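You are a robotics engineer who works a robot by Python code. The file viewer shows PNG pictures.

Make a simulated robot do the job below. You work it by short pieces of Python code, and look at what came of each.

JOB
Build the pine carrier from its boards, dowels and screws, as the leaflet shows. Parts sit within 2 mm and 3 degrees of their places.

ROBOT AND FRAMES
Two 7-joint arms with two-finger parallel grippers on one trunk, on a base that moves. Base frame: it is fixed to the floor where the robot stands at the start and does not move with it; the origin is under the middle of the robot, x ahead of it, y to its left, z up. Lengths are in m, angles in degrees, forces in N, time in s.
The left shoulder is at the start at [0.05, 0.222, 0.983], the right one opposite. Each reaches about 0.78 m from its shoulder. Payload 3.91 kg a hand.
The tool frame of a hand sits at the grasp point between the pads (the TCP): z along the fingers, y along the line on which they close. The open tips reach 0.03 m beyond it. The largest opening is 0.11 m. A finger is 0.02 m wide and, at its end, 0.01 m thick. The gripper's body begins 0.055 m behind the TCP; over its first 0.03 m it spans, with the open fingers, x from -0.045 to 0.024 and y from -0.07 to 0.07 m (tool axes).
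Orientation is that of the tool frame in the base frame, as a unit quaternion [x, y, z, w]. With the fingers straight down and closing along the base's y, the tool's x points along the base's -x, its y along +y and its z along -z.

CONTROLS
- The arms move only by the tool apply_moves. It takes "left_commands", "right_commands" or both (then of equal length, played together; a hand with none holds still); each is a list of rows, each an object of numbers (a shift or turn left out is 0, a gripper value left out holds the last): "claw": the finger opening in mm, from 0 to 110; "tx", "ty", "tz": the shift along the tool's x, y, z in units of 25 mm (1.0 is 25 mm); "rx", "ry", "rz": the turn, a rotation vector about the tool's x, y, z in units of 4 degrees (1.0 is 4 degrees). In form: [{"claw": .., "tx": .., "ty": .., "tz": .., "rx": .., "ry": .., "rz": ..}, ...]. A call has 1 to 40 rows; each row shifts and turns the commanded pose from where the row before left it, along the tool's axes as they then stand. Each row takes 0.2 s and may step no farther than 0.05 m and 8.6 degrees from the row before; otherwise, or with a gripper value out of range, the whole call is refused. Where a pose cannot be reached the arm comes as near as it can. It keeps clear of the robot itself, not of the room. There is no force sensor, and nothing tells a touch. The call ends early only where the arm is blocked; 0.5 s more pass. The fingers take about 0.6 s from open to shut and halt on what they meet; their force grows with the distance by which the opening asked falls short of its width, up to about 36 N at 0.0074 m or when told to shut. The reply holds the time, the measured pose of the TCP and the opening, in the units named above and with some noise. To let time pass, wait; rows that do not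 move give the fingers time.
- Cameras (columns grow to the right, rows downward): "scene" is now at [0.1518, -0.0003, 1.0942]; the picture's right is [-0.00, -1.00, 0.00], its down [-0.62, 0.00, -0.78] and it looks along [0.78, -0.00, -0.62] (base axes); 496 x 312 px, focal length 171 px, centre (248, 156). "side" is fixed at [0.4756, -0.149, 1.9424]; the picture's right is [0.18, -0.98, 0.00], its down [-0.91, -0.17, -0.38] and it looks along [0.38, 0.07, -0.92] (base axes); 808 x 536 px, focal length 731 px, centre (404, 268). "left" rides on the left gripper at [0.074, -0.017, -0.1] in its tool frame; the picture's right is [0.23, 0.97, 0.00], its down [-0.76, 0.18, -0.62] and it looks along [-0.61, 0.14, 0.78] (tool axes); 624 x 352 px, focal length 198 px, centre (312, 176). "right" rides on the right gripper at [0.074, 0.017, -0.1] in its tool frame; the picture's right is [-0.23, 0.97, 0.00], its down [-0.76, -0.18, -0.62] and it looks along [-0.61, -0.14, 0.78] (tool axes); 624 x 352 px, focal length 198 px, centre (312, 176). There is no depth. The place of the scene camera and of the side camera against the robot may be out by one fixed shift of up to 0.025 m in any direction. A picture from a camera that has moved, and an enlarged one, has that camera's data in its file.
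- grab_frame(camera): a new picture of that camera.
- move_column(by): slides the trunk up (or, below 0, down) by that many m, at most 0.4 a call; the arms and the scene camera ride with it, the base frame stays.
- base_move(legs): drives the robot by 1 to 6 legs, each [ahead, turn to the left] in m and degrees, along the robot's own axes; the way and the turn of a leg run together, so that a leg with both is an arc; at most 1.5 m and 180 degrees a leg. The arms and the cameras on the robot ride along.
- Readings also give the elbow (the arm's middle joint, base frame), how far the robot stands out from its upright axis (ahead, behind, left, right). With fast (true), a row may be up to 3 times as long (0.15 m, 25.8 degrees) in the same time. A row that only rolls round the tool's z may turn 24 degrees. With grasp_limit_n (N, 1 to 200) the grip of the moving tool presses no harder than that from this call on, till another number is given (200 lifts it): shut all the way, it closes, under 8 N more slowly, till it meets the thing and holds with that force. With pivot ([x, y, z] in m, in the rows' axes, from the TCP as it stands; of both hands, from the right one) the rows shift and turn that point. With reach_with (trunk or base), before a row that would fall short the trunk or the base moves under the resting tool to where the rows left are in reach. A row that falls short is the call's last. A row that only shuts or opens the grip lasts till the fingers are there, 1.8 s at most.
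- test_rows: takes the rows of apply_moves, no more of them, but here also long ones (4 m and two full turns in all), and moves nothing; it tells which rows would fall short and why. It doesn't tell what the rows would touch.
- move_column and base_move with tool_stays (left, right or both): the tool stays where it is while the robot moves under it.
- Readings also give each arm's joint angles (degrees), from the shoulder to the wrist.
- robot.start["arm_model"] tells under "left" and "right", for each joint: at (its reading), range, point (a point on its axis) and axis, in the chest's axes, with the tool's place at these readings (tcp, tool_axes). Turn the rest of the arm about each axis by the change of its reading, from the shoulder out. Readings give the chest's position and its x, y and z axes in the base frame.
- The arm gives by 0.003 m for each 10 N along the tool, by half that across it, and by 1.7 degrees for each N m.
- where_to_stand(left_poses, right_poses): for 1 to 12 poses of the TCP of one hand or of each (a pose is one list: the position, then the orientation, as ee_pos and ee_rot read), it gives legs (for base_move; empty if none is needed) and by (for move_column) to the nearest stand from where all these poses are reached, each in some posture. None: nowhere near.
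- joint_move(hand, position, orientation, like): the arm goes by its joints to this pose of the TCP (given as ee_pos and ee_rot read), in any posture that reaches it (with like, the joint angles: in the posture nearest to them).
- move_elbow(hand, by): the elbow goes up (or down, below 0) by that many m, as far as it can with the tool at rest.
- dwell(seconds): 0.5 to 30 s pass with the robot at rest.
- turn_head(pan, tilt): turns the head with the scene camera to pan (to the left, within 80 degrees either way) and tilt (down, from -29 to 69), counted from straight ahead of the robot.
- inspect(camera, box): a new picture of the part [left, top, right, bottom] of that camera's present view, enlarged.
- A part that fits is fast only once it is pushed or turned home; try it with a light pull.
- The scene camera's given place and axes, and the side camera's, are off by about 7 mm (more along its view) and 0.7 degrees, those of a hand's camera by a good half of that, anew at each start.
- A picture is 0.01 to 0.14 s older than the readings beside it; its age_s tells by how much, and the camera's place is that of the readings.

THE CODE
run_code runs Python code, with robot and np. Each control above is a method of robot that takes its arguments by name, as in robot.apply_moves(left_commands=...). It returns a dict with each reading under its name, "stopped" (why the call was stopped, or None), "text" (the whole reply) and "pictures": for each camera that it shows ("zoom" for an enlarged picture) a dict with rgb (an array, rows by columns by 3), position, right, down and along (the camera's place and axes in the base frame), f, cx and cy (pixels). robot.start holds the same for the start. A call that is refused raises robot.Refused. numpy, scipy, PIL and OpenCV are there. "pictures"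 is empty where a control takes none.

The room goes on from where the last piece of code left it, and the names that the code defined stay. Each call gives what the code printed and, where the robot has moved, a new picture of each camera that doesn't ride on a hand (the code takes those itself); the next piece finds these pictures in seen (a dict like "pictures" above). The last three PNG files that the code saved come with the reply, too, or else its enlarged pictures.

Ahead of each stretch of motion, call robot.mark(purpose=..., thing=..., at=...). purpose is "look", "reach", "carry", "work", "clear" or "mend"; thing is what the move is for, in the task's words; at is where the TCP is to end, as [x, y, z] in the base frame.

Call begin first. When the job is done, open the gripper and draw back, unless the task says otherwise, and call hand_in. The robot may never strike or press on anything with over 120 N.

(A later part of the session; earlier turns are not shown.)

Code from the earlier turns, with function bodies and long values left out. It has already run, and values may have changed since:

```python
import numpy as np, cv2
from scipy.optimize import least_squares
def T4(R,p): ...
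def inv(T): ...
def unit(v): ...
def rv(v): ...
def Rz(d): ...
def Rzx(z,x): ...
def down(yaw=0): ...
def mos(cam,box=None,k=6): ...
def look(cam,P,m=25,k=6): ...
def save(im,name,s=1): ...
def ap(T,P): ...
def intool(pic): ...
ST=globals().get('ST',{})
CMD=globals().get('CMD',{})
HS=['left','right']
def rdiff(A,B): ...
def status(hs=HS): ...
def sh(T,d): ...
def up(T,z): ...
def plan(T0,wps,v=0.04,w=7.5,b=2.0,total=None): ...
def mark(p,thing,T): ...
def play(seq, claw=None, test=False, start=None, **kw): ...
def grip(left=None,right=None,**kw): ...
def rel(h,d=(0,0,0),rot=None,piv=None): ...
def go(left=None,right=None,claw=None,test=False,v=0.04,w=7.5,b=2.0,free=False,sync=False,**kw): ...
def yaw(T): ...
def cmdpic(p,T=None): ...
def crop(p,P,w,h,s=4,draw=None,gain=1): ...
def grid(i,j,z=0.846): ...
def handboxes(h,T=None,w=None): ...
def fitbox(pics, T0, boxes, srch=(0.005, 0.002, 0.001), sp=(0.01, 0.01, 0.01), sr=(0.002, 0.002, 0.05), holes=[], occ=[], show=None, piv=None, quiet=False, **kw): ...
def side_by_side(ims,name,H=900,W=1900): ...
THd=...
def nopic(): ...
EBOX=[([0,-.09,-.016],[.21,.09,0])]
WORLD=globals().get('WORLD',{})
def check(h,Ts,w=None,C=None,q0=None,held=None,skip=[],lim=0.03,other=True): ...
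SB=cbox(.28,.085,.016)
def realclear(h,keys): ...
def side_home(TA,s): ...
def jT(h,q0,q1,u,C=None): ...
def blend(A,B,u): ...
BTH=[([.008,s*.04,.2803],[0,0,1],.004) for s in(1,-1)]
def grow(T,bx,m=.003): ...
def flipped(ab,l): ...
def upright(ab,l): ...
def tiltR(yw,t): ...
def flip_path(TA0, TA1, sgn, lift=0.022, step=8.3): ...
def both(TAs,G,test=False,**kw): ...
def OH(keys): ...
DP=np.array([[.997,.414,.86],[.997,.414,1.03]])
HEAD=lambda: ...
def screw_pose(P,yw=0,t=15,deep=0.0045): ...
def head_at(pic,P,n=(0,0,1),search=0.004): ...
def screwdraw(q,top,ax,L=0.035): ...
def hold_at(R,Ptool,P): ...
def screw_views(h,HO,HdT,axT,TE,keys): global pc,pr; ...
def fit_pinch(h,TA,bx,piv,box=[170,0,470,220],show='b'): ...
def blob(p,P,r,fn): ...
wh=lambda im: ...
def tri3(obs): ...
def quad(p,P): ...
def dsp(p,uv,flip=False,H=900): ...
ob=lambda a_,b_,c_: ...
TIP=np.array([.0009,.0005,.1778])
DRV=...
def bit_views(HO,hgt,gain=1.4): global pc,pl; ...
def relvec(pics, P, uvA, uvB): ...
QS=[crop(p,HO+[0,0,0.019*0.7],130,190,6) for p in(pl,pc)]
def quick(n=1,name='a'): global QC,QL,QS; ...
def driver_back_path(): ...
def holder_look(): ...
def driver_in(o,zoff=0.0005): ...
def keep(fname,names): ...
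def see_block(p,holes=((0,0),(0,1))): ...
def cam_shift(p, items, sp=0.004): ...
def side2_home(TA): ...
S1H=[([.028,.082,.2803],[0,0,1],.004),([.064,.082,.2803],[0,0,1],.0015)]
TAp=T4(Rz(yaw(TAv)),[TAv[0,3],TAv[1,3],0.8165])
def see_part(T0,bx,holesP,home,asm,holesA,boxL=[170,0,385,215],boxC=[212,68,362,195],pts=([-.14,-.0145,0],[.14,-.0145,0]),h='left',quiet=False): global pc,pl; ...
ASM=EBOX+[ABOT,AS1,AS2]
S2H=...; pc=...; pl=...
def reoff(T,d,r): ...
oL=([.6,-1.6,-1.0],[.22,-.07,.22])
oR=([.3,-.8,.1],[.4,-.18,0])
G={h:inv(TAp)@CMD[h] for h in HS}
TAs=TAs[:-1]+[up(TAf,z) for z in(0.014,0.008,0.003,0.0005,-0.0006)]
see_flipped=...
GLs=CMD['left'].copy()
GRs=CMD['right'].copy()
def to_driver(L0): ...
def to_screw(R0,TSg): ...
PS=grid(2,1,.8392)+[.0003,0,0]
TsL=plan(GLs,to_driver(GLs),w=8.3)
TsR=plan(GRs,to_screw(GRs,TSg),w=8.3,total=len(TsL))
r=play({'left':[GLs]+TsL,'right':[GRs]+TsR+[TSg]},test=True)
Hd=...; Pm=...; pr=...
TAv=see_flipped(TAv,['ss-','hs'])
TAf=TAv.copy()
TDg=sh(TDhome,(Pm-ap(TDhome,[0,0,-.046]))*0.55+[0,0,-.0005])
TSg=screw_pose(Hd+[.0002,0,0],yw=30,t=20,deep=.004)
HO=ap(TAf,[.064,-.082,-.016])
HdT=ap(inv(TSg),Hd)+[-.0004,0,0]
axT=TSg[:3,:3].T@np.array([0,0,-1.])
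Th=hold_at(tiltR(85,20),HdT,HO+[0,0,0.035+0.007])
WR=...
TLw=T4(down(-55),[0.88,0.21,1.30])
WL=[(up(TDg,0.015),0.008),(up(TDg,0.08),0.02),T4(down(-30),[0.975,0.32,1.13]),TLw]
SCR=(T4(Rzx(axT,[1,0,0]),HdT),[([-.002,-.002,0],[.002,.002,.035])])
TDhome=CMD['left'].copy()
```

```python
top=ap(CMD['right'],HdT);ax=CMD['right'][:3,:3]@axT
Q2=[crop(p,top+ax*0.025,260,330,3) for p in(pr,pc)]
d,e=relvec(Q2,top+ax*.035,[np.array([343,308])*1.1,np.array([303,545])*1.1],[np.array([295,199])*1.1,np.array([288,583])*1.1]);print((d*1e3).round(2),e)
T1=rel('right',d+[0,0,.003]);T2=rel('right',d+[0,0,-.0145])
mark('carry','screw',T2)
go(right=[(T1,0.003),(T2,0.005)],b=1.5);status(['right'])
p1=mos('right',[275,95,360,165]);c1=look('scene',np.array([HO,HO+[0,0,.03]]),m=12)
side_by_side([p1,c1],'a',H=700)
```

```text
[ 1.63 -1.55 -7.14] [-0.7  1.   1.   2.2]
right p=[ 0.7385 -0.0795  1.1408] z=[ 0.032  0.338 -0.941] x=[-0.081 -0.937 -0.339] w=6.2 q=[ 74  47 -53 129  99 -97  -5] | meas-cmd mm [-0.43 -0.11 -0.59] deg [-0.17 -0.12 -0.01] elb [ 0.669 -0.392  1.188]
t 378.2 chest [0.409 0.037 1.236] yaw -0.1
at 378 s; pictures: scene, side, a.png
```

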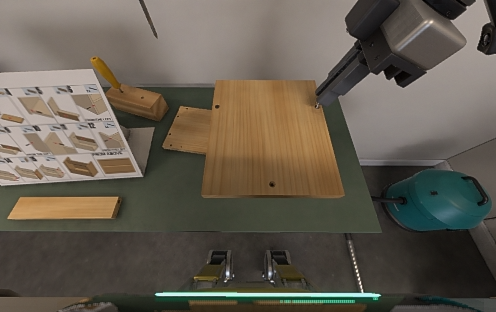

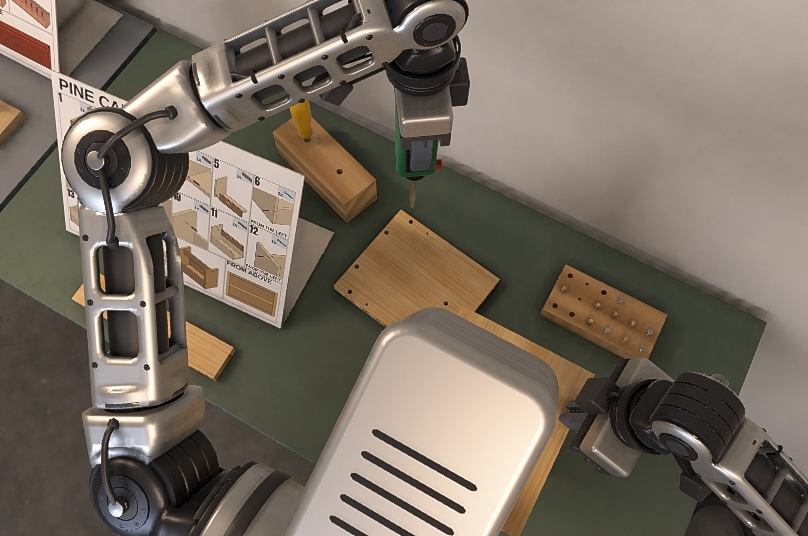

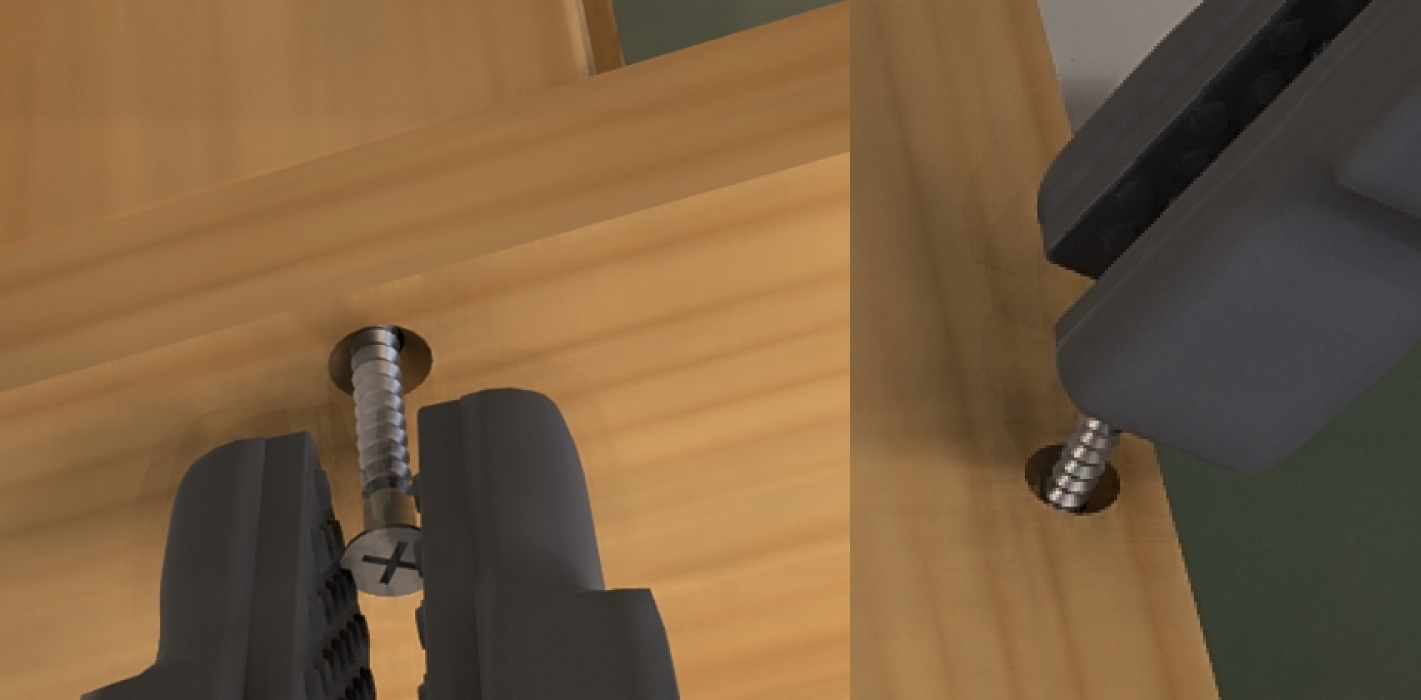

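```python
def back_to_side(GR):
    return [(rel('right',[0,-0.012,0.025]),0.02),T4(tiltR(90,45),[0.755,-0.17,1.12]),sh(GR,[0,-0.06,0.03]),(sh(GR,[0,-0.035,0]),0.02),(GR,0.014)]
GR=sh(GRs,[0.0,0.0015,0]);WR=back_to_side(GR);TsR=plan(CMD['right'],WR,w=8.3)
Td=hold_at(down(-85),TIP,HO+[0,0,0.019+0.006]);WL=[up(Td,0.02),(Td,0.01)];TsL=[CMD['left']]*7+plan(CMD['left'],WL,w=8.3)
check('right',TsR,w=0.104,lim=0.04);check('left',TsL[6:],held=DRV,lim=0.05,other=False)
r=play({'left':[CMD['left']]+TsL+[up(Td,-0.04)],'right':[CMD['right']]+TsR},test=True)
if 'short' not in r['text']:
    mark('clear','screw',GR);grip(right=30,grasp_limit_n=200)
    mark('carry','screwdriver',Td);play({'left':TsL,'right':TsR},claw={'right':{3:104}});status()
    def fit_side(h,home):
        p=cmdpic(mos(h,[200,0,480,230] if h=='left' else [145,0,425,230],k=3))
        T=fitbox([p],home,SB,occ=handboxes(h,CMD[h]),srch=(0.004,0.002,0.001),sp=(.004,.002,1e-4),sr=(.005,.01,.005),sil=True);M=inv(CMD[h])@T;print(M.round(4));return M
    M=fit_side('right',side2_home(TAf))
    def bit_views(HO,hgt=0.019,gain=1.4):
        global QS,pl,pc
        pl=cmdpic(mos('left',[275,55,355,125]));pc=look('scene',np.array([HO,HO+[0,0,.045]]),m=12)
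        QS=[crop(p,HO+[0,0,hgt*0.7],130,190,6,gain=gain) for p in(pl,pc)];side_by_side(QS,'a',H=1140)
    bit_views(HO)
```

```text
right 17 rows, end q [ -1.  25.  -7.  93. 116. -82. -92.] limit margin 16 err 0.000 | fing-asm 8@14, cam-table 34@14
left 13 rows, end q [ 127.   -7.  -83.   71.  125. -103.   -1.] limit margin 7 err 0.000 | held-asm 25@12
21 rows: every row is in reach
left p=[ 0.7381 -0.0698  1.2985] z=[ 0.002  0.004 -1.   ] x=[-0.091  0.996  0.004] w=42.1 q=[ 130   -6  -87   71  128 -101   -3] | meas-cmd mm [ 0.55 -0.15 -1.1 ] deg [ 0.22 -0.14  0.24] elb [0.684 0.206 1.426]
right p=[ 0.7613 -0.0912  0.9403] z=[0.012 1.    0.006] x=[ 0.001  0.006 -1.   ] w=104.3 q=[   8   46  -34   93  140  -64 -106] | meas-cmd mm [ 0.84  0.6  -0.08] deg [ 0.13 -0.17  0.11] elb [ 0.503 -0.387  1.023]
t 383.0 chest [0.409 0.037 1.236] yaw -0.1
box p [ 0.76   -0.0698  0.9408] shift mm [ 0.22 -0.97  0.  ] rot [-0.11  0.15 -0.01] sd [0.08 0.19 0.1 ] [0.17 0.09 0.29] holes 0
    0y-z-:-0.00(22) 0y+z-:0.02(19)
[[ 1.      0.0011  0.0063 -0.0003]
 [-0.0012  0.9999  0.0135  0.0008]
 [-0.0063 -0.0135  0.9999  0.0221]
 [ 0.      0.      0.      1.    ]]
at 383 s; pictures: scene, side, a.png
```

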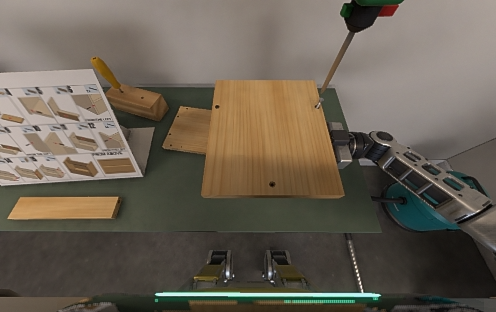

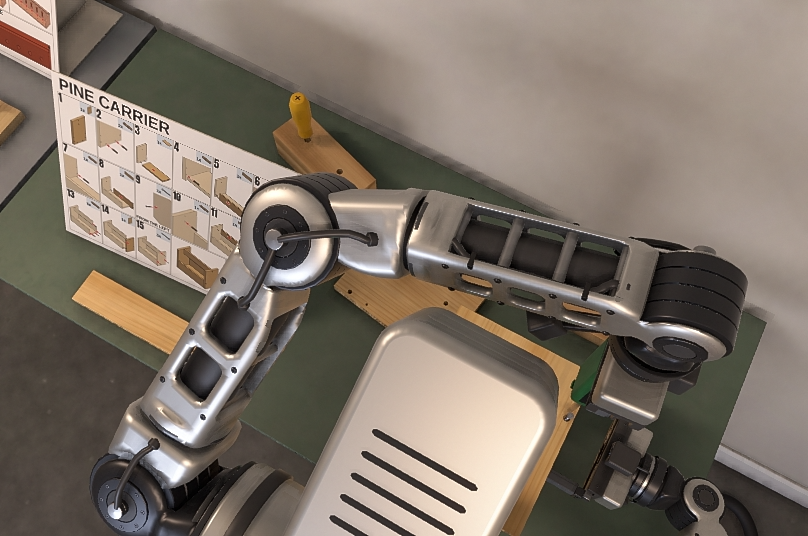

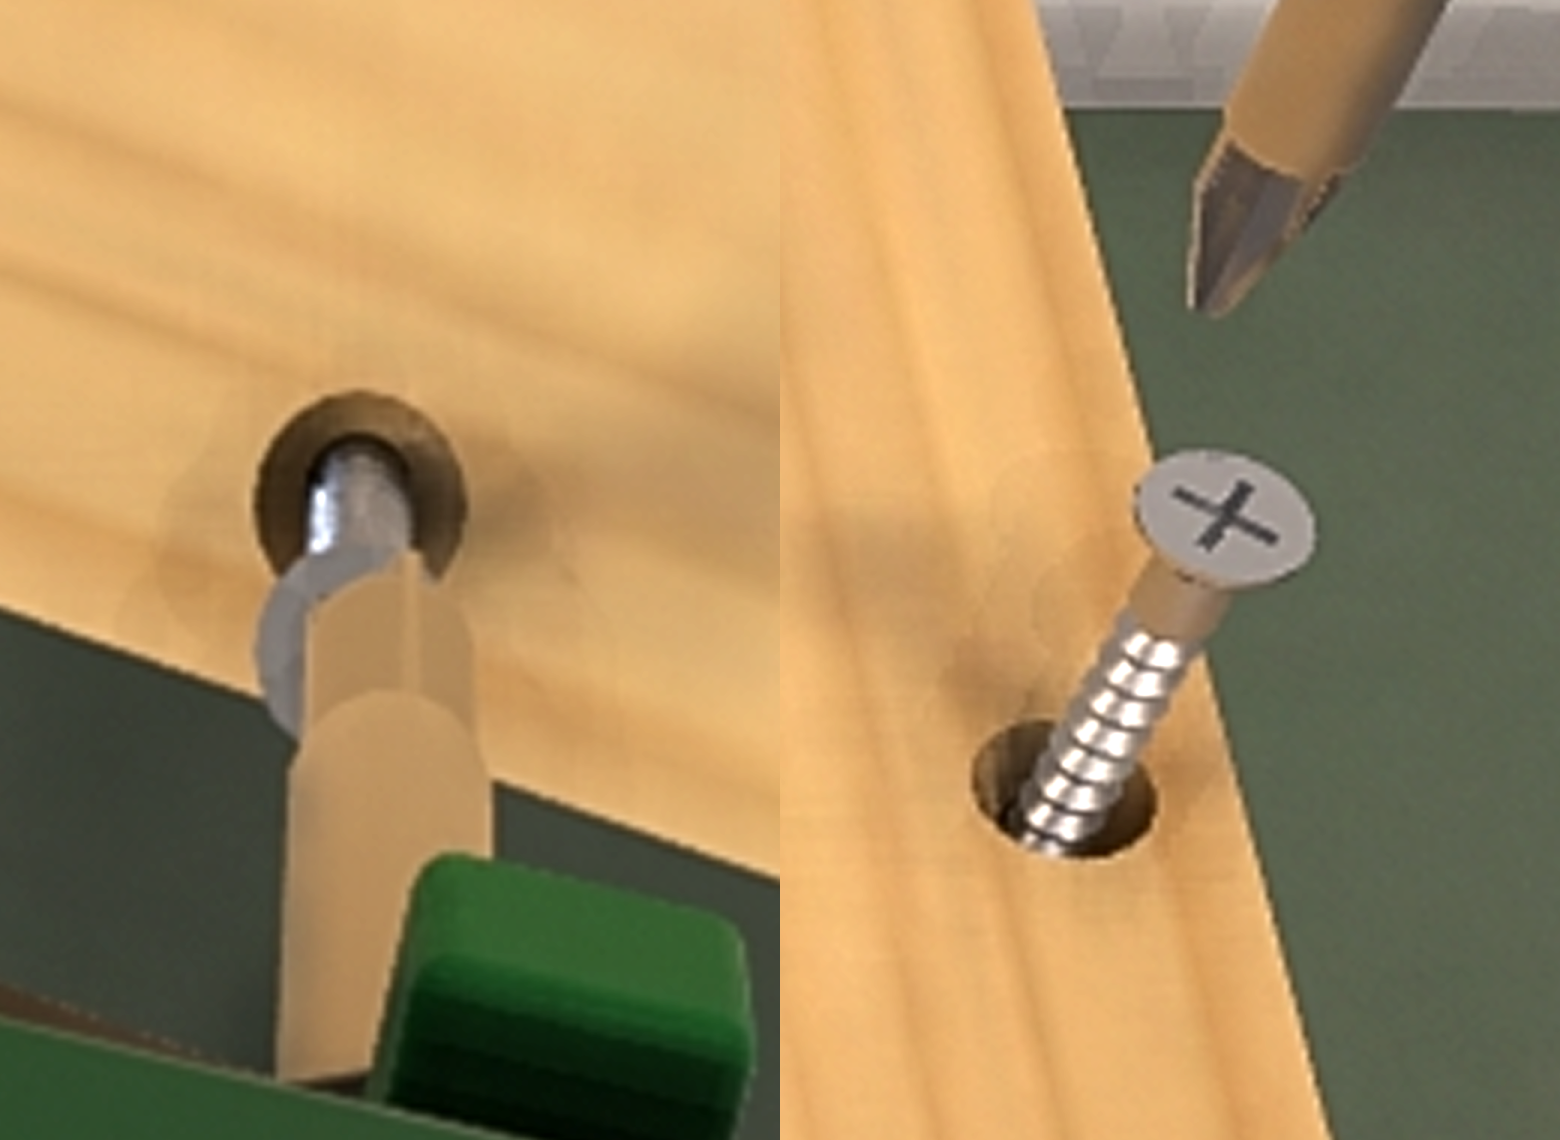

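```python
tip=ap(CMD['left'],TIP)
d1,e=relvec(QS,tip,[(402,563),(429,303)],[(359,657),(446,516)]);print('tip->head',(d1*1e3).round(2),e)
d2,e=relvec(QS,tip,[(402,563),(429,303)],[(361,502),(284,788)]);print('tip->hole',(d2*1e3).round(2),e, ((d1-d2)*1e3).round(2))
print('tip in tool',intool(pl).onp(pl.p(QS[0].onz([402,563],tip[2])),[0,0,.1778]).round(4));nopic()
```

```text
tip->head [  0.78  -6.61 -12.91] [ 8.1 -9.8 14.   3.1]
tip->hole [  0.31  -5.37 -29.29] [ 6.1 -7.4 10.8  2.4] [ 0.46 -1.23 16.38]
tip in tool [0.0042 0.0002 0.1778]
at 383 s; pictures: none, as the robot has not moved
```

```python
ps=look('side',np.array([HO,HO+[0,0,.04]]),m=14);q3=crop(ps,HO+[0,0,.0133],130,190,6,gain=1.4);QS=QS[:2]+[q3];save(q3,'a');print(ps.T[:3,3])
```

```text
[0.5011 0.0203 1.9523]
at 383 s; pictures: a.png
```

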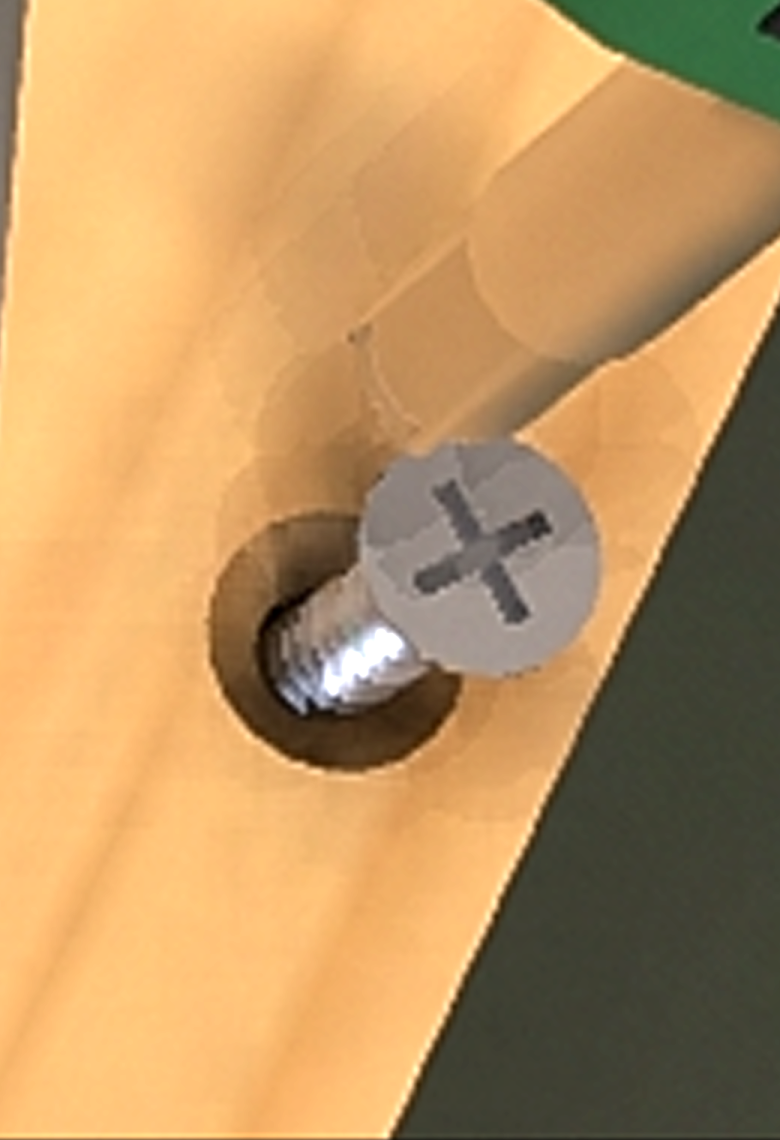

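```python
def relpts(pics,P,uvA,uvB):
    # both points triangulated with a free common pixel shift per picture
    def f(x):
        A=P+x[:3];B=P+x[3:6];return np.r_[np.concatenate([(p.p(B)-p.p(A))-(np.array(b,float)-np.array(a,float)) for p,a,b in zip(pics,uvA,uvB)])/4,x[:3]/0.001]
    s=least_squares(f,np.zeros(6),x_scale=1e-3);return s.x[3:]-s.x[:3],(s.fun[:-3]*4).round(1)
dh,e=relpts(QS,HO,[(361,502),(284,788),(337,640)],[(359,657),(446,516),(481,553)]);print('hole->head',(dh*1e3).round(2),e)
d2,e=relpts(QS,tip,[(402,563),(429,303),(382,413)],[(361,502),(284,788),(337,640)]);print('tip->hole',(d2*1e3).round(2),e)
for q,uv in zip(QS,[(402,563),(429,303),(382,413)]): print(q.cam,(q.onz(uv,1.1232)-HO)*1e3)
for q,uv in zip(QS,[(361,502),(284,788),(337,640)]): print(q.cam,(q.onz(uv,HO[2])-HO)*1e3)
nopic()
```

```text
hole->head [ 0.35 -1.3  16.11] [ 0.1 -4.7  1.  -0.2  3.4  0.2]
tip->hole [  0.56  -5.03 -28.98] [ 12.1 -10.9   6.6  -4.    2.8  10. ]
left [-0.7507  3.6189 26.414 ]
scene [ 1.9091  3.0163 26.414 ]
side [ 0.7986  3.739  26.414 ]
left [-0.8353 -1.1125  0.    ]
scene [ 0.002  -0.1206  0.    ]
side [ 0.9075 -0.7237  0.    ]
at 383 s; pictures: none, as the robot has not moved
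```

```python
d2=np.array([.0001,-.0044,-.0284]);d1=d2+dh
mark('reach','side',CMD['right']);play({'right':[CMD['right']@T4(rv([-.5,0,0]),[0,M[1,3]-0.0002,0])]},claw={'right':0})
def start_screw(d1,d2):
    Tc0=rel('left',d1);Tax=rel('left',d2);hg=d1[2]-d2[2];lean_=(d1-d2)*[1,1,0];mark('work','screw',Tax)
    go(left=[(up(Tc0,0.003),0.004),(up(Tc0,-0.002),0.002),(sh(up(Tax,hg-0.005),-0.5*lean_),0.0015),(sh(up(Tax,hg-0.010),-0.2*lean_),0.001)],b=1.3);status(['left']);quick();return Tax
Tax=start_screw(d1,d2)
```

```text
left p=[ 0.7378 -0.0735  1.282 ] z=[ 0.008 -0.002 -1.   ] x=[-0.096  0.995 -0.002] w=42.1 q=[129  -6 -88  73 127 -98  -1] | meas-cmd mm [0.21 0.35 4.67] deg [-0.09 -0.44  0.49] elb [0.686 0.207 1.42 ]
t 386.9 chest [0.409 0.038 1.237] yaw -0.1
at 390 s; pictures: scene, side, a.png
```

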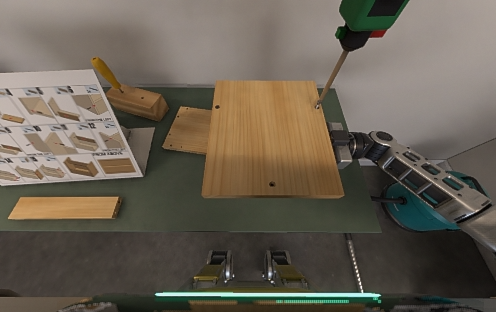

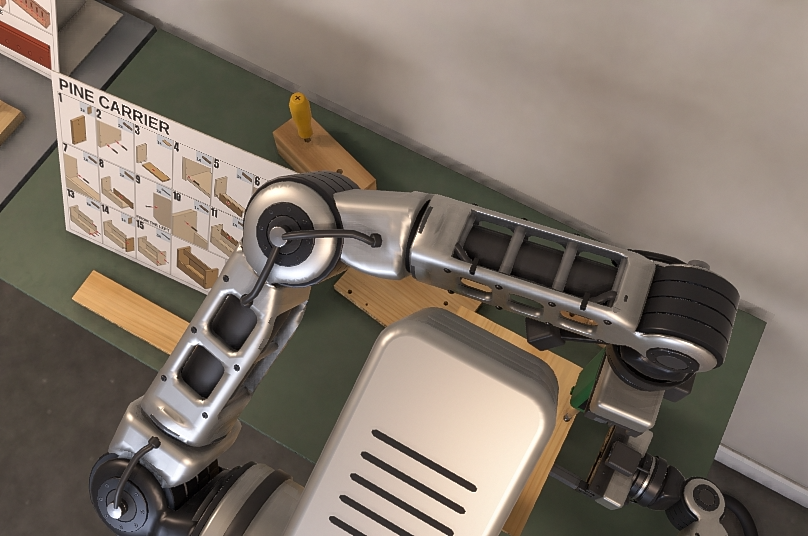

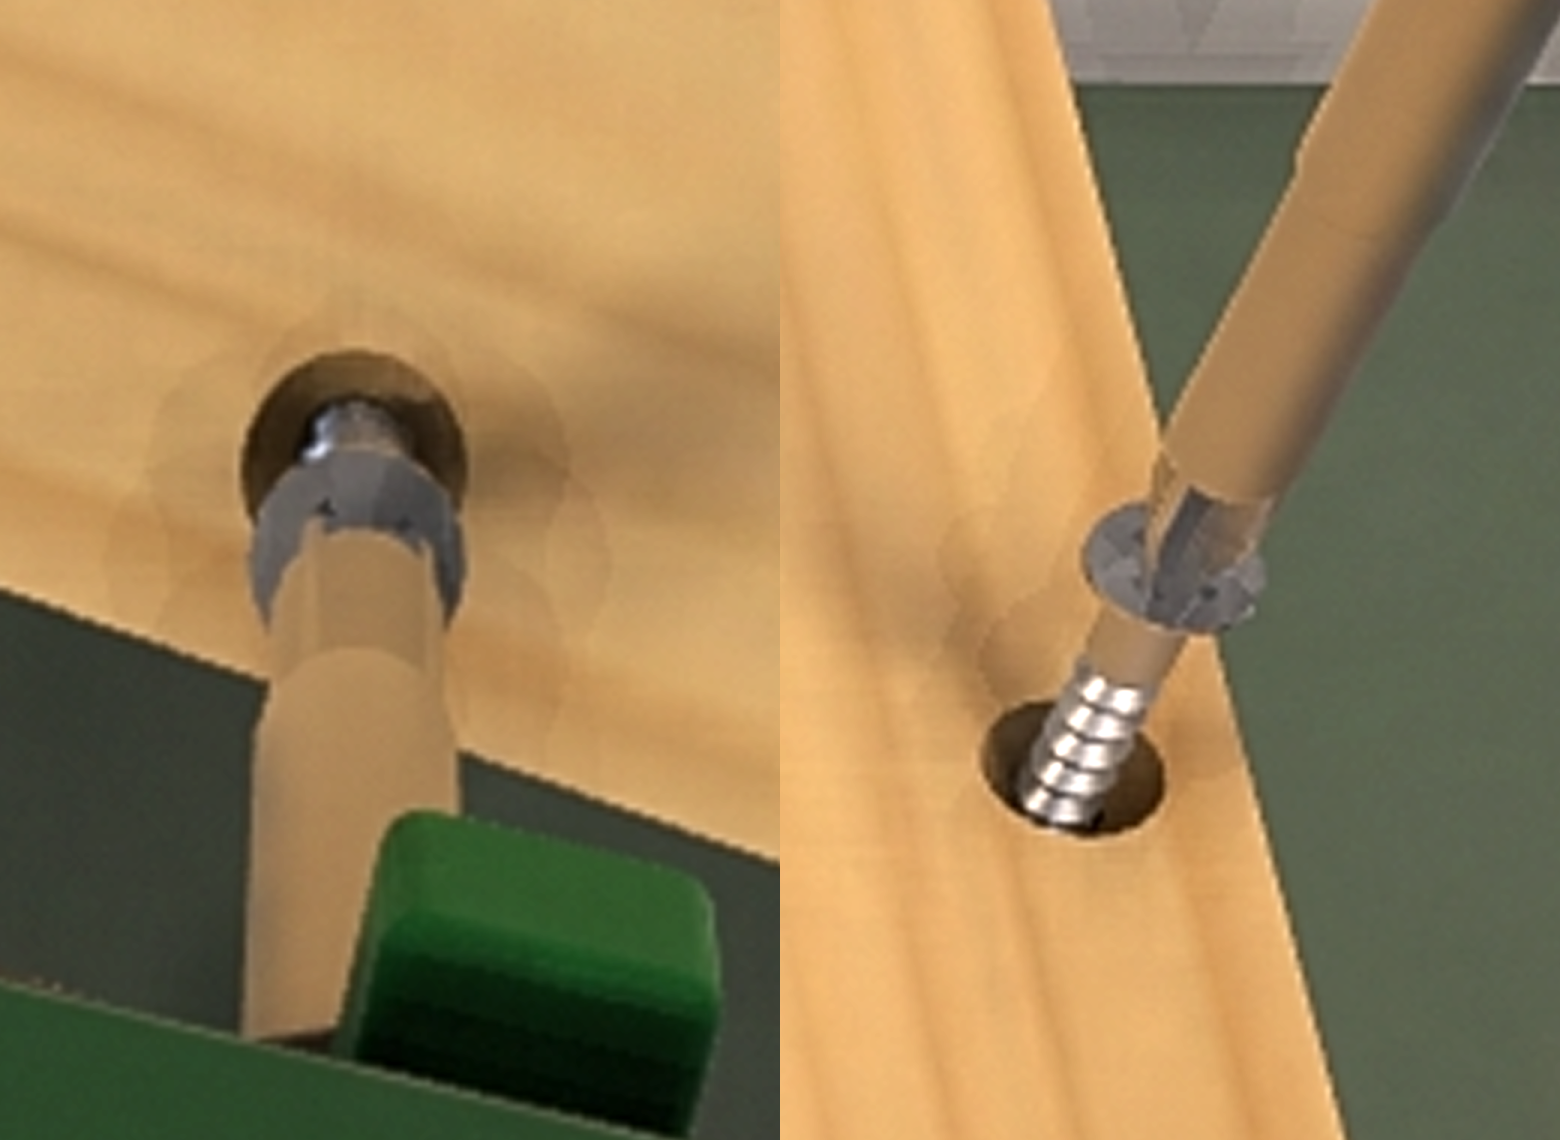

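```python
def finish_screw(Tax,lat=(0,0)):
    go(left=[(sh(Tax,[lat[0],lat[1],-0.0158]),0.0012)],b=1.0);status(['left']);t0=ST['clock'];quick()
finish_screw(Tax,(.0003,-.0002))
```

```text
left p=[ 0.7367 -0.0734  1.2679] z=[ 0.007 -0.    -1.   ] x=[-0.114  0.993 -0.001] w=42.1 q=[127  -6 -88  76 126 -96   0] | meas-cmd mm [-1.22  0.89 12.52] deg [-0.01 -0.4   1.56] elb [0.697 0.209 1.419]
t 396.2 chest [0.408 0.038 1.237] yaw -0.1
at 396 s; pictures: scene, side, a.png
```

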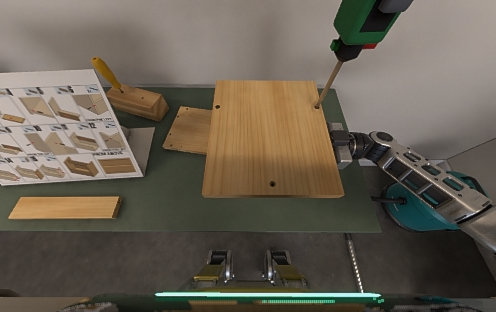

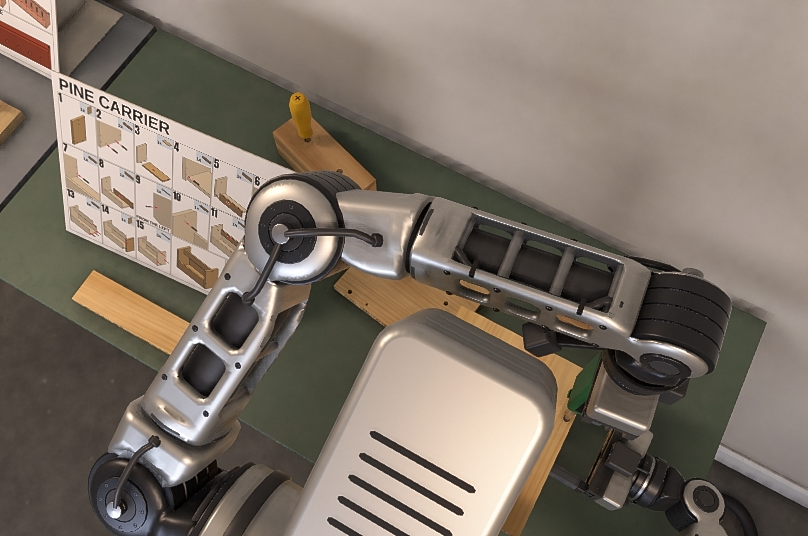

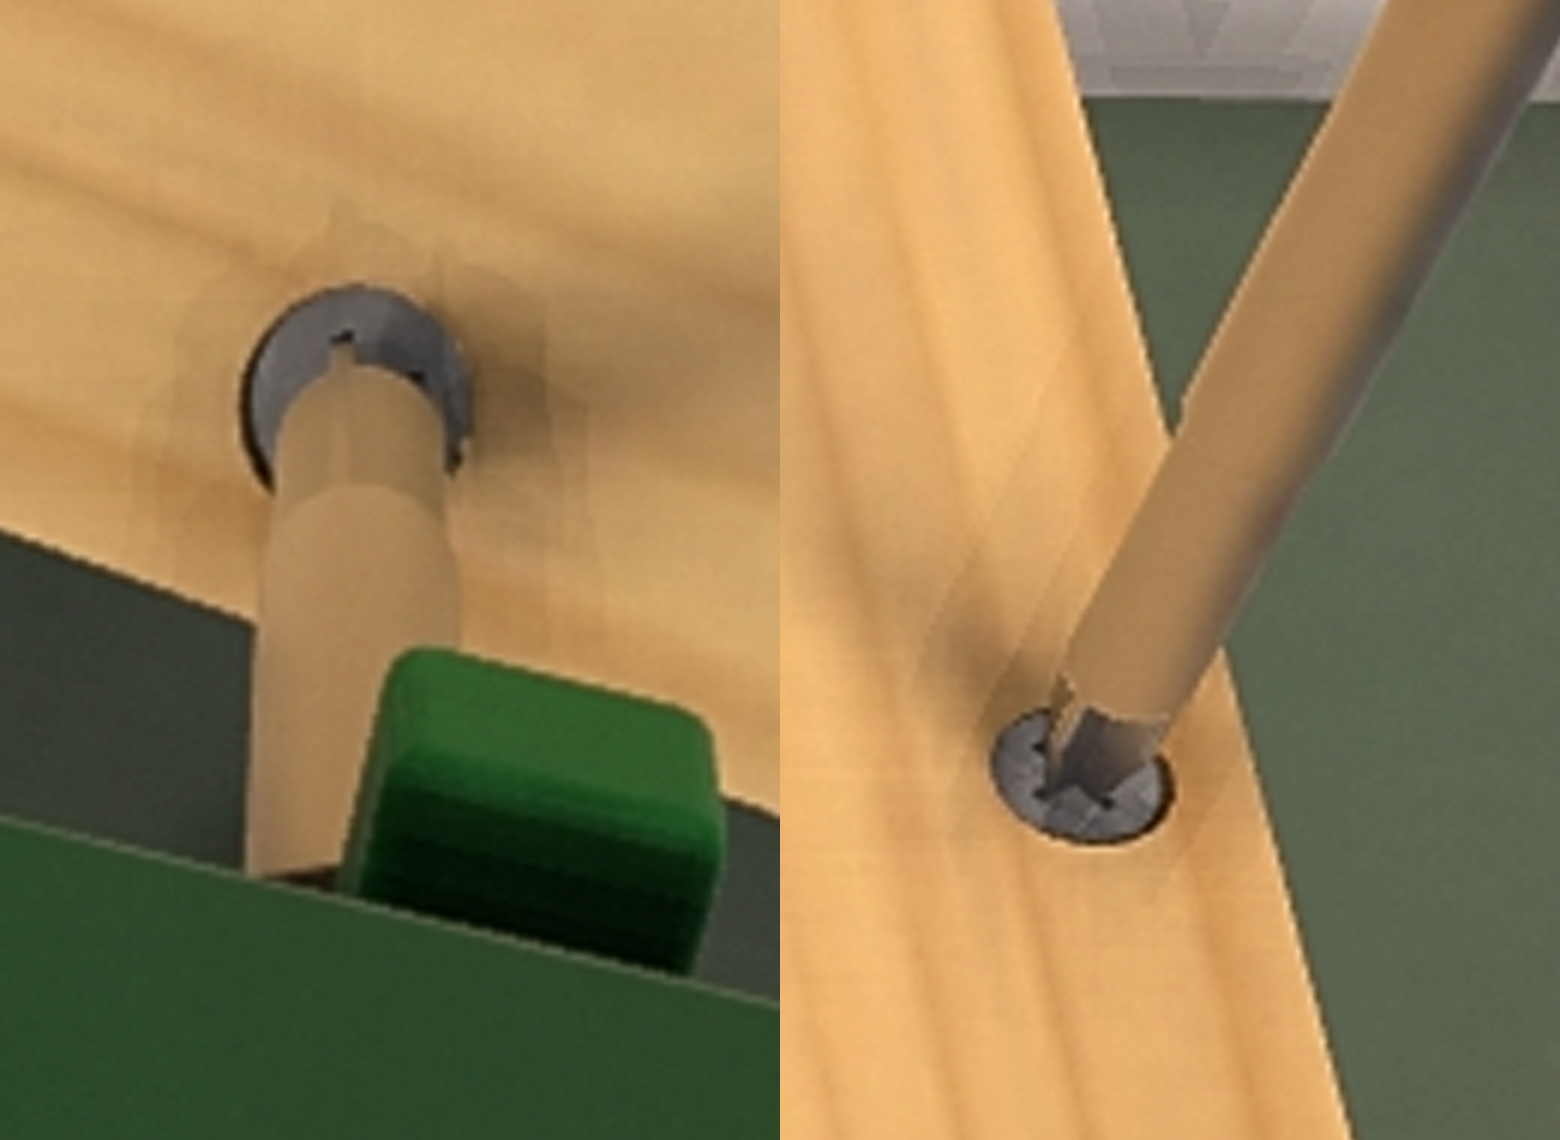

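```python
Thov=up(TDhome,0.073)
W=driver_back_path();Ts=plan(CMD['left'],W,w=8.2);check('left',Ts[3:],held=DRV,lim=0.05,skip=['drivers'])
mark('carry','screwdriver',TDhome);go(left=W,w=8.2);status()
q,pr,o=holder_look();c1=look('scene',np.array([HO]),m=12)
side_by_side([q,c1],'a')
```

```text
left 20 rows, end q [ 90.  36. -88.  42.  88. -91. -13.] limit margin 10 err 0.000 | held-asm 22@4
left p=[0.9981 0.4125 1.0527] z=[ 0.     0.006 -1.   ] x=[-0.945  0.328  0.002] w=42.1 q=[  99   36 -111   43  106  -84  -14] | meas-cmd mm [-0.27  1.27 -0.08] deg [ 0.12  0.06 -0.06] elb [0.71  0.418 1.266]
right p=[ 0.7611 -0.0921  0.9403] z=[0.009 1.    0.005] x=[ 0.001  0.005 -1.   ] w=84.7 q=[   8   46  -34   93  140  -65 -106] | meas-cmd mm [ 1.25 -0.29 -0.09] deg [ 0.05 -0.16 -0.22] elb [ 0.503 -0.388  1.024]
t 401.3 chest [0.408 0.037 1.236] yaw -0.1
holder hole in tool [ 0.0023 -0.0021  0.1845] (np.float64(0.005430483181741487), np.float64(0.7777777777777778))
at 401 s; pictures: scene, side, a.png
```

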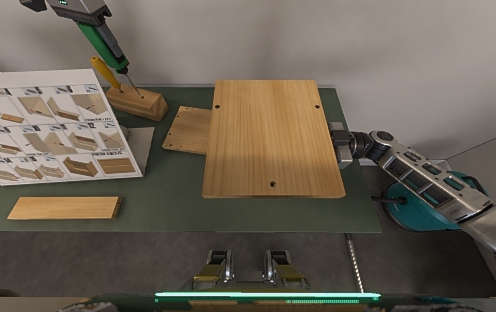

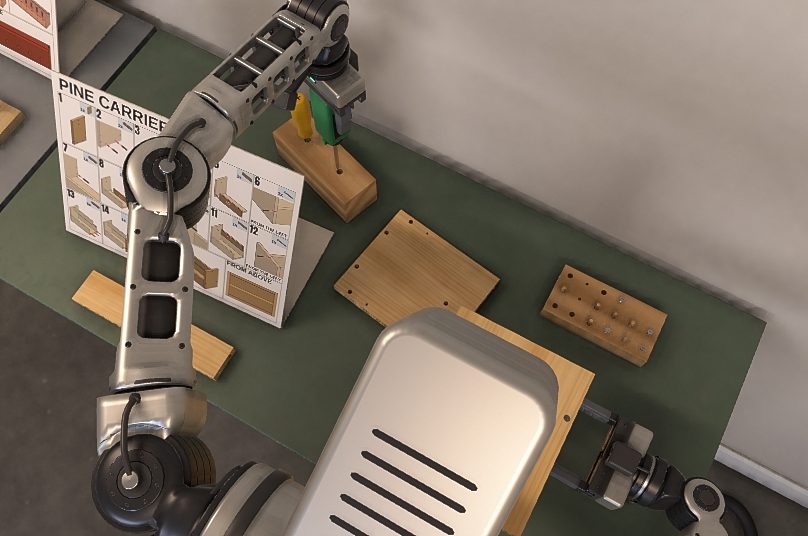

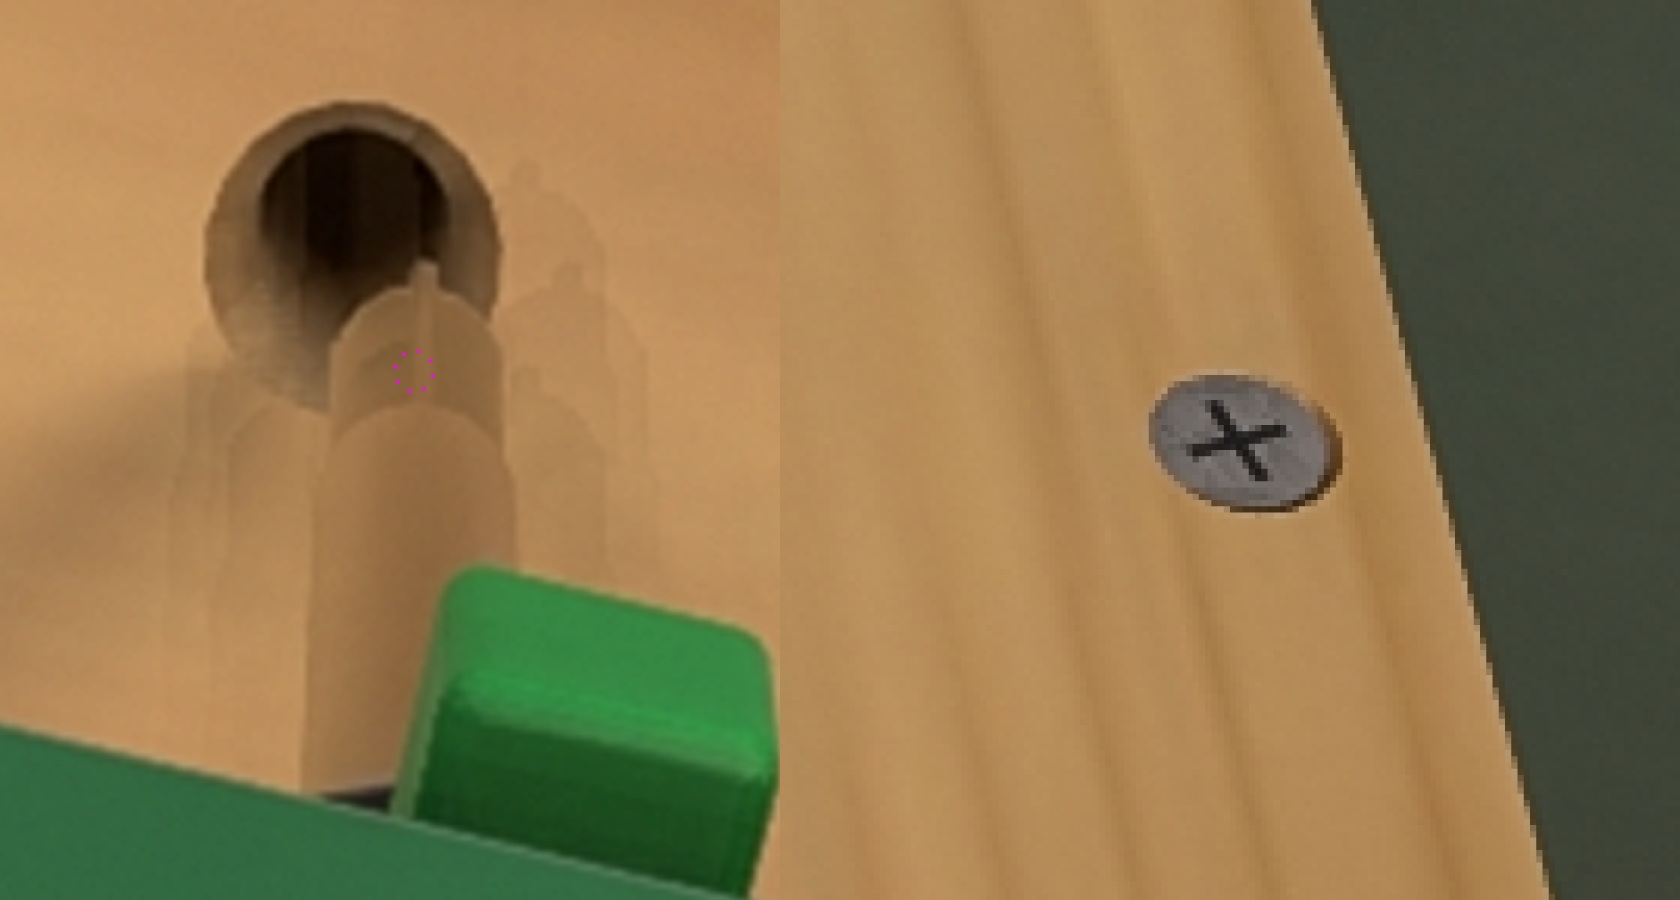

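```python
def driver_in2(o,tipT,base=(.0005,.0002)):
    tipT=np.array(tipT);axd=unit(tipT-[base[0],base[1],0]);Rw=CMD['left'][:3,:3]
    rot=np.degrees(np.cross(Rw@axd,[0,0,-1.]));T=rel('left',Rw@np.r_[(o[0]-tipT)[:2],0],rot=rot,piv=ap(CMD['left'],tipT));T[2,3]=TDhome[2,3]+0.0005
    mark('carry','screwdriver',T);go(left=[(up(T,0.069),0.003),(up(T,0.058),0.006),(up(T,0.012),0.016),(T,0.006)],b=1.5);status(['left']);return T
def from_driver(TDin,L0):
    return [(up(TDin,0.02),0.015),up(TDin,0.125),T4(down(-55),[0.87,0.29,1.13]),T4(rv([55,0,0])@L0[:3,:3],[0.77,0.20,1.02]),T4(rv([16,0,0])@L0[:3,:3],L0[:3,3]+[0,.035,.011]),(L0,0.012)]
TDin=driver_in2(o,[.0043,.0002,.1778])
L0=sh(GLs,[0,0.001,0]);Wb=from_driver(TDin,L0)
r=go(left=Wb,w=8.2,test=True)
if 'short' not in r['text']:
    mark('clear','screwdriver',up(TDin,0.125));grip(left=58)
    mark('reach','side',L0);go(left=Wb,w=8.2,claw={'left':{8:104}});status()
    TAv=see_flipped(TAv,['hs']);M=fit_side('left',side_home(TAv,1));save(look('side',DP,m=22),'b')
```

```text
left p=[0.9968 0.4118 0.9806] z=[ 0.013 -0.003 -1.   ] x=[-0.944  0.329 -0.014] w=42.1 q=[  91   36 -111   43  106  -76  -14] | meas-cmd mm [0.64 1.54 0.3 ] deg [ 0.21  0.39 -0.13] elb [0.71  0.415 1.234]
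t 403.5 chest [0.408 0.037 1.236] yaw -0.1
25 rows: every row is in reach
left p=[0.7616 0.1179 0.9405] z=[-0.006 -1.    -0.   ] x=[ 0.001  0.    -1.   ] w=103.8 q=[  29   51  -67   95  161  -50 -120] | meas-cmd mm [ 0.65  0.55 -0.91] deg [ 0.24  0.   -0.1 ] elb [0.561 0.479 1.06 ]
right p=[ 0.761  -0.0921  0.9403] z=[0.011 1.    0.005] x=[ 0.001  0.005 -1.   ] w=84.7 q=[   8   46  -34   93  140  -65 -106] | meas-cmd mm [ 1.13 -0.32 -0.09] deg [ 0.05 -0.16 -0.32] elb [ 0.504 -0.392  1.025]
t 409.6 chest [0.41  0.038 1.236] yaw -0.1
box p [0.8021 0.013  1.0807] shift mm [ 0.04 -0.51 -0.15] rot [ 0.01 -0.    0.22] sd [0.05 0.06 0.09] [0.07 0.05 0.03] holes 1
    0y-z-:0.01(35) 0y+z-:-0.00(35) 0x-z-:0.00(30) 0x+z-:0.00(30) 0x+z+:-0.00(30) 0x+y-:0.01(2) 0x+y+:-0.00(2)
tilt [-0.   -0.12  0.18]
box p [0.7595 0.0931 0.9407] shift mm [-0.12 -1.74  0.  ] rot [-0.17 -0.02 -0.01] sd [0.07 0.18 0.1 ] [0.17 0.09 0.29] holes 0
    0y-z+:-0.00(22) 0y+z+:-0.00(19)
[[ 1.      0.0012 -0.0007  0.0008]
 [ 0.0012 -1.     -0.0068 -0.0013]
 [-0.0008  0.0068 -1.      0.0243]
 [ 0.      0.      0.      1.    ]]
at 410 s; pictures: scene, side, b.png
```

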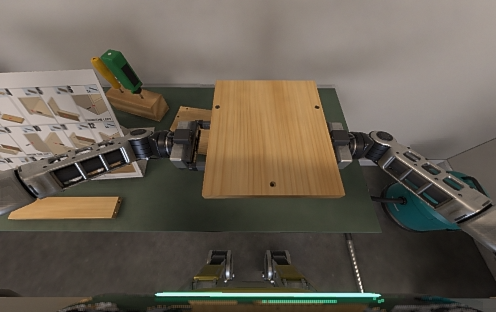

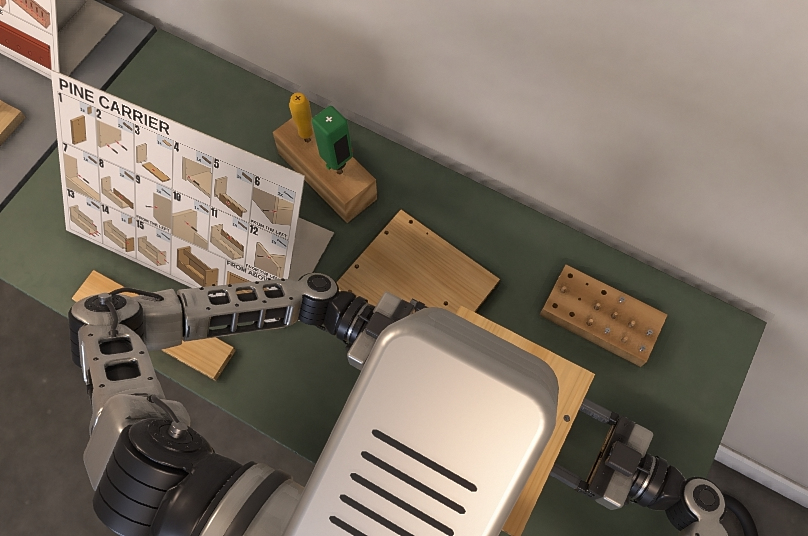

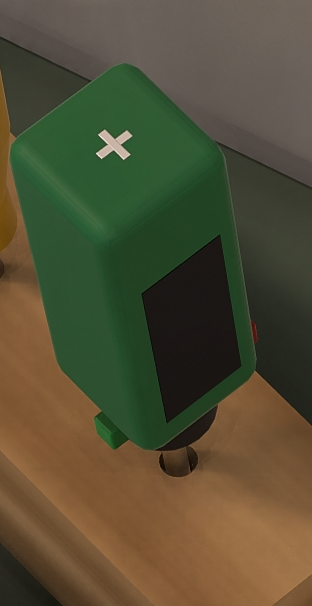

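```python
def flip_back(TA0,TA1,M):
    global G
    TL=CMD['left']@T4(np.eye(3),[0,M[1,3],0]);G={'left':inv(TA0)@TL,'right':inv(TA0)@CMD['right']}
    TAs=flip_path(TA0,up(TA1,0.014),-1);TAs=TAs[:-1]+[up(TA1,z) for z in(0.012,0.007,0.003,0.0005,-0.0004)]
    WORLD.pop('asm',None)
    for h in HS: check(h,[T@G[h] for T in TAs],held=(inv(G[h]),ASM) if h=='left' else None,other=False,lim=0.035,w=0.085)
    r=both(TAs,G,test=True)
    if 'short' in r['text']: return
    mark('reach','side',TL);play({'left':[TL]},claw={'left':0})
    mark('carry','carrier',TA1@G['left']);both(TAs,G);status();WORLD['asm']=(TA1,ASM)
def see_upright(T0,holes,show='a',bx=None):
    pc=look('scene',ap(T0,np.array([[0,.09,-.016],[0,-.09,-.016],[0,-.09,.28],[.21,.09,.28]])),m=8)
    T=fitbox([pc],T0,bx or ASM,holes=holes,occ=handboxes('left')+handboxes('right'),srch=(0.005,0.002,0.001),sp=(.004,.004,.001),sr=(.003,.003,.01),show=show)
    return T4(Rz(yaw(T)),[T[0,3],T[1,3],0.8165])
TA0=T4(Rz(0.18)@rv([0,180,0]),[0.8024,0.013,1.081]);TAp=upright(0.69,0.0)
flip_back(TA0,TAp,M)
TAp=see_upright(TAp,BTH+S1H+S2H);WORLD['asm']=(TAp,ASM);print(TAp.round(4))
print(THd.round(4),WORLD['handle'][1])
```

```text
left 30 rows, end q [ -5.  25. -14. 104. 111. -71.  93.] limit margin 24 err 0.000 | held-table -1@29, held-B 16@24, held-block 35@23
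right 30 rows, end q [ -7.  30.  -5. 100. 119. -81.  90.] limit margin 34 err 0.000 | 
30 rows: every row is in reach
left p=[0.7339 0.1058 0.9556] z=[ 0.004 -1.    -0.005] x=[-0.    -0.005  1.   ] w=84.7 q=[ 13  49 -49 104 144 -48  72] | meas-cmd mm [ 1.5   1.27 -0.09] deg [ 0.09  0.05 -0.17] elb [0.52  0.473 1.035]
right p=[ 0.7344 -0.1059  0.9561] z=[-0.011  1.    -0.012] x=[0.001 0.012 1.   ] w=84.7 q=[  6  54 -36 100 146 -62  71] | meas-cmd mm [ 1.53 -1.17 -0.62] deg [-0.47 -0.05  0.14] elb [ 0.493 -0.42   1.055]
t 416.8 chest [0.41  0.037 1.236] yaw -0.1
box p [ 0.6903 -0.0021  0.8165] shift mm [ 0.29 -2.15 -0.05] rot [-0.51 -0.07 -0.04] sd [0.1  0.09 0.09] [0.02 0.02 0.04] holes 5
    0x-z-:-0.01(55) 0x-z+:0.39(54) 0x-y-:-0.42(131) 0x-y+:-0.18(130) 0y-z+:0.19(30) 0y+z+:0.19(25) 0x+z+:0.12(28) 0x+y-:0.33(14) 0x+y+:0.40(14)
[[ 1.      0.0007  0.      0.6903]
 [-0.0007  1.     -0.     -0.0021]
 [-0.      0.      1.      0.8165]
 [ 0.      0.      0.      1.    ]]
[[-0.008  -1.     -0.0012  0.63  ]
 [ 1.     -0.008  -0.0009  0.5555]
 [ 0.0009 -0.0012  1.      0.8084]
 [ 0.      0.      0.      1.    ]] [([-0.14, -0.029, -0.009], [0.14, 0.029, 0.009])]
at 417 s; pictures: scene, side, a.png
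```

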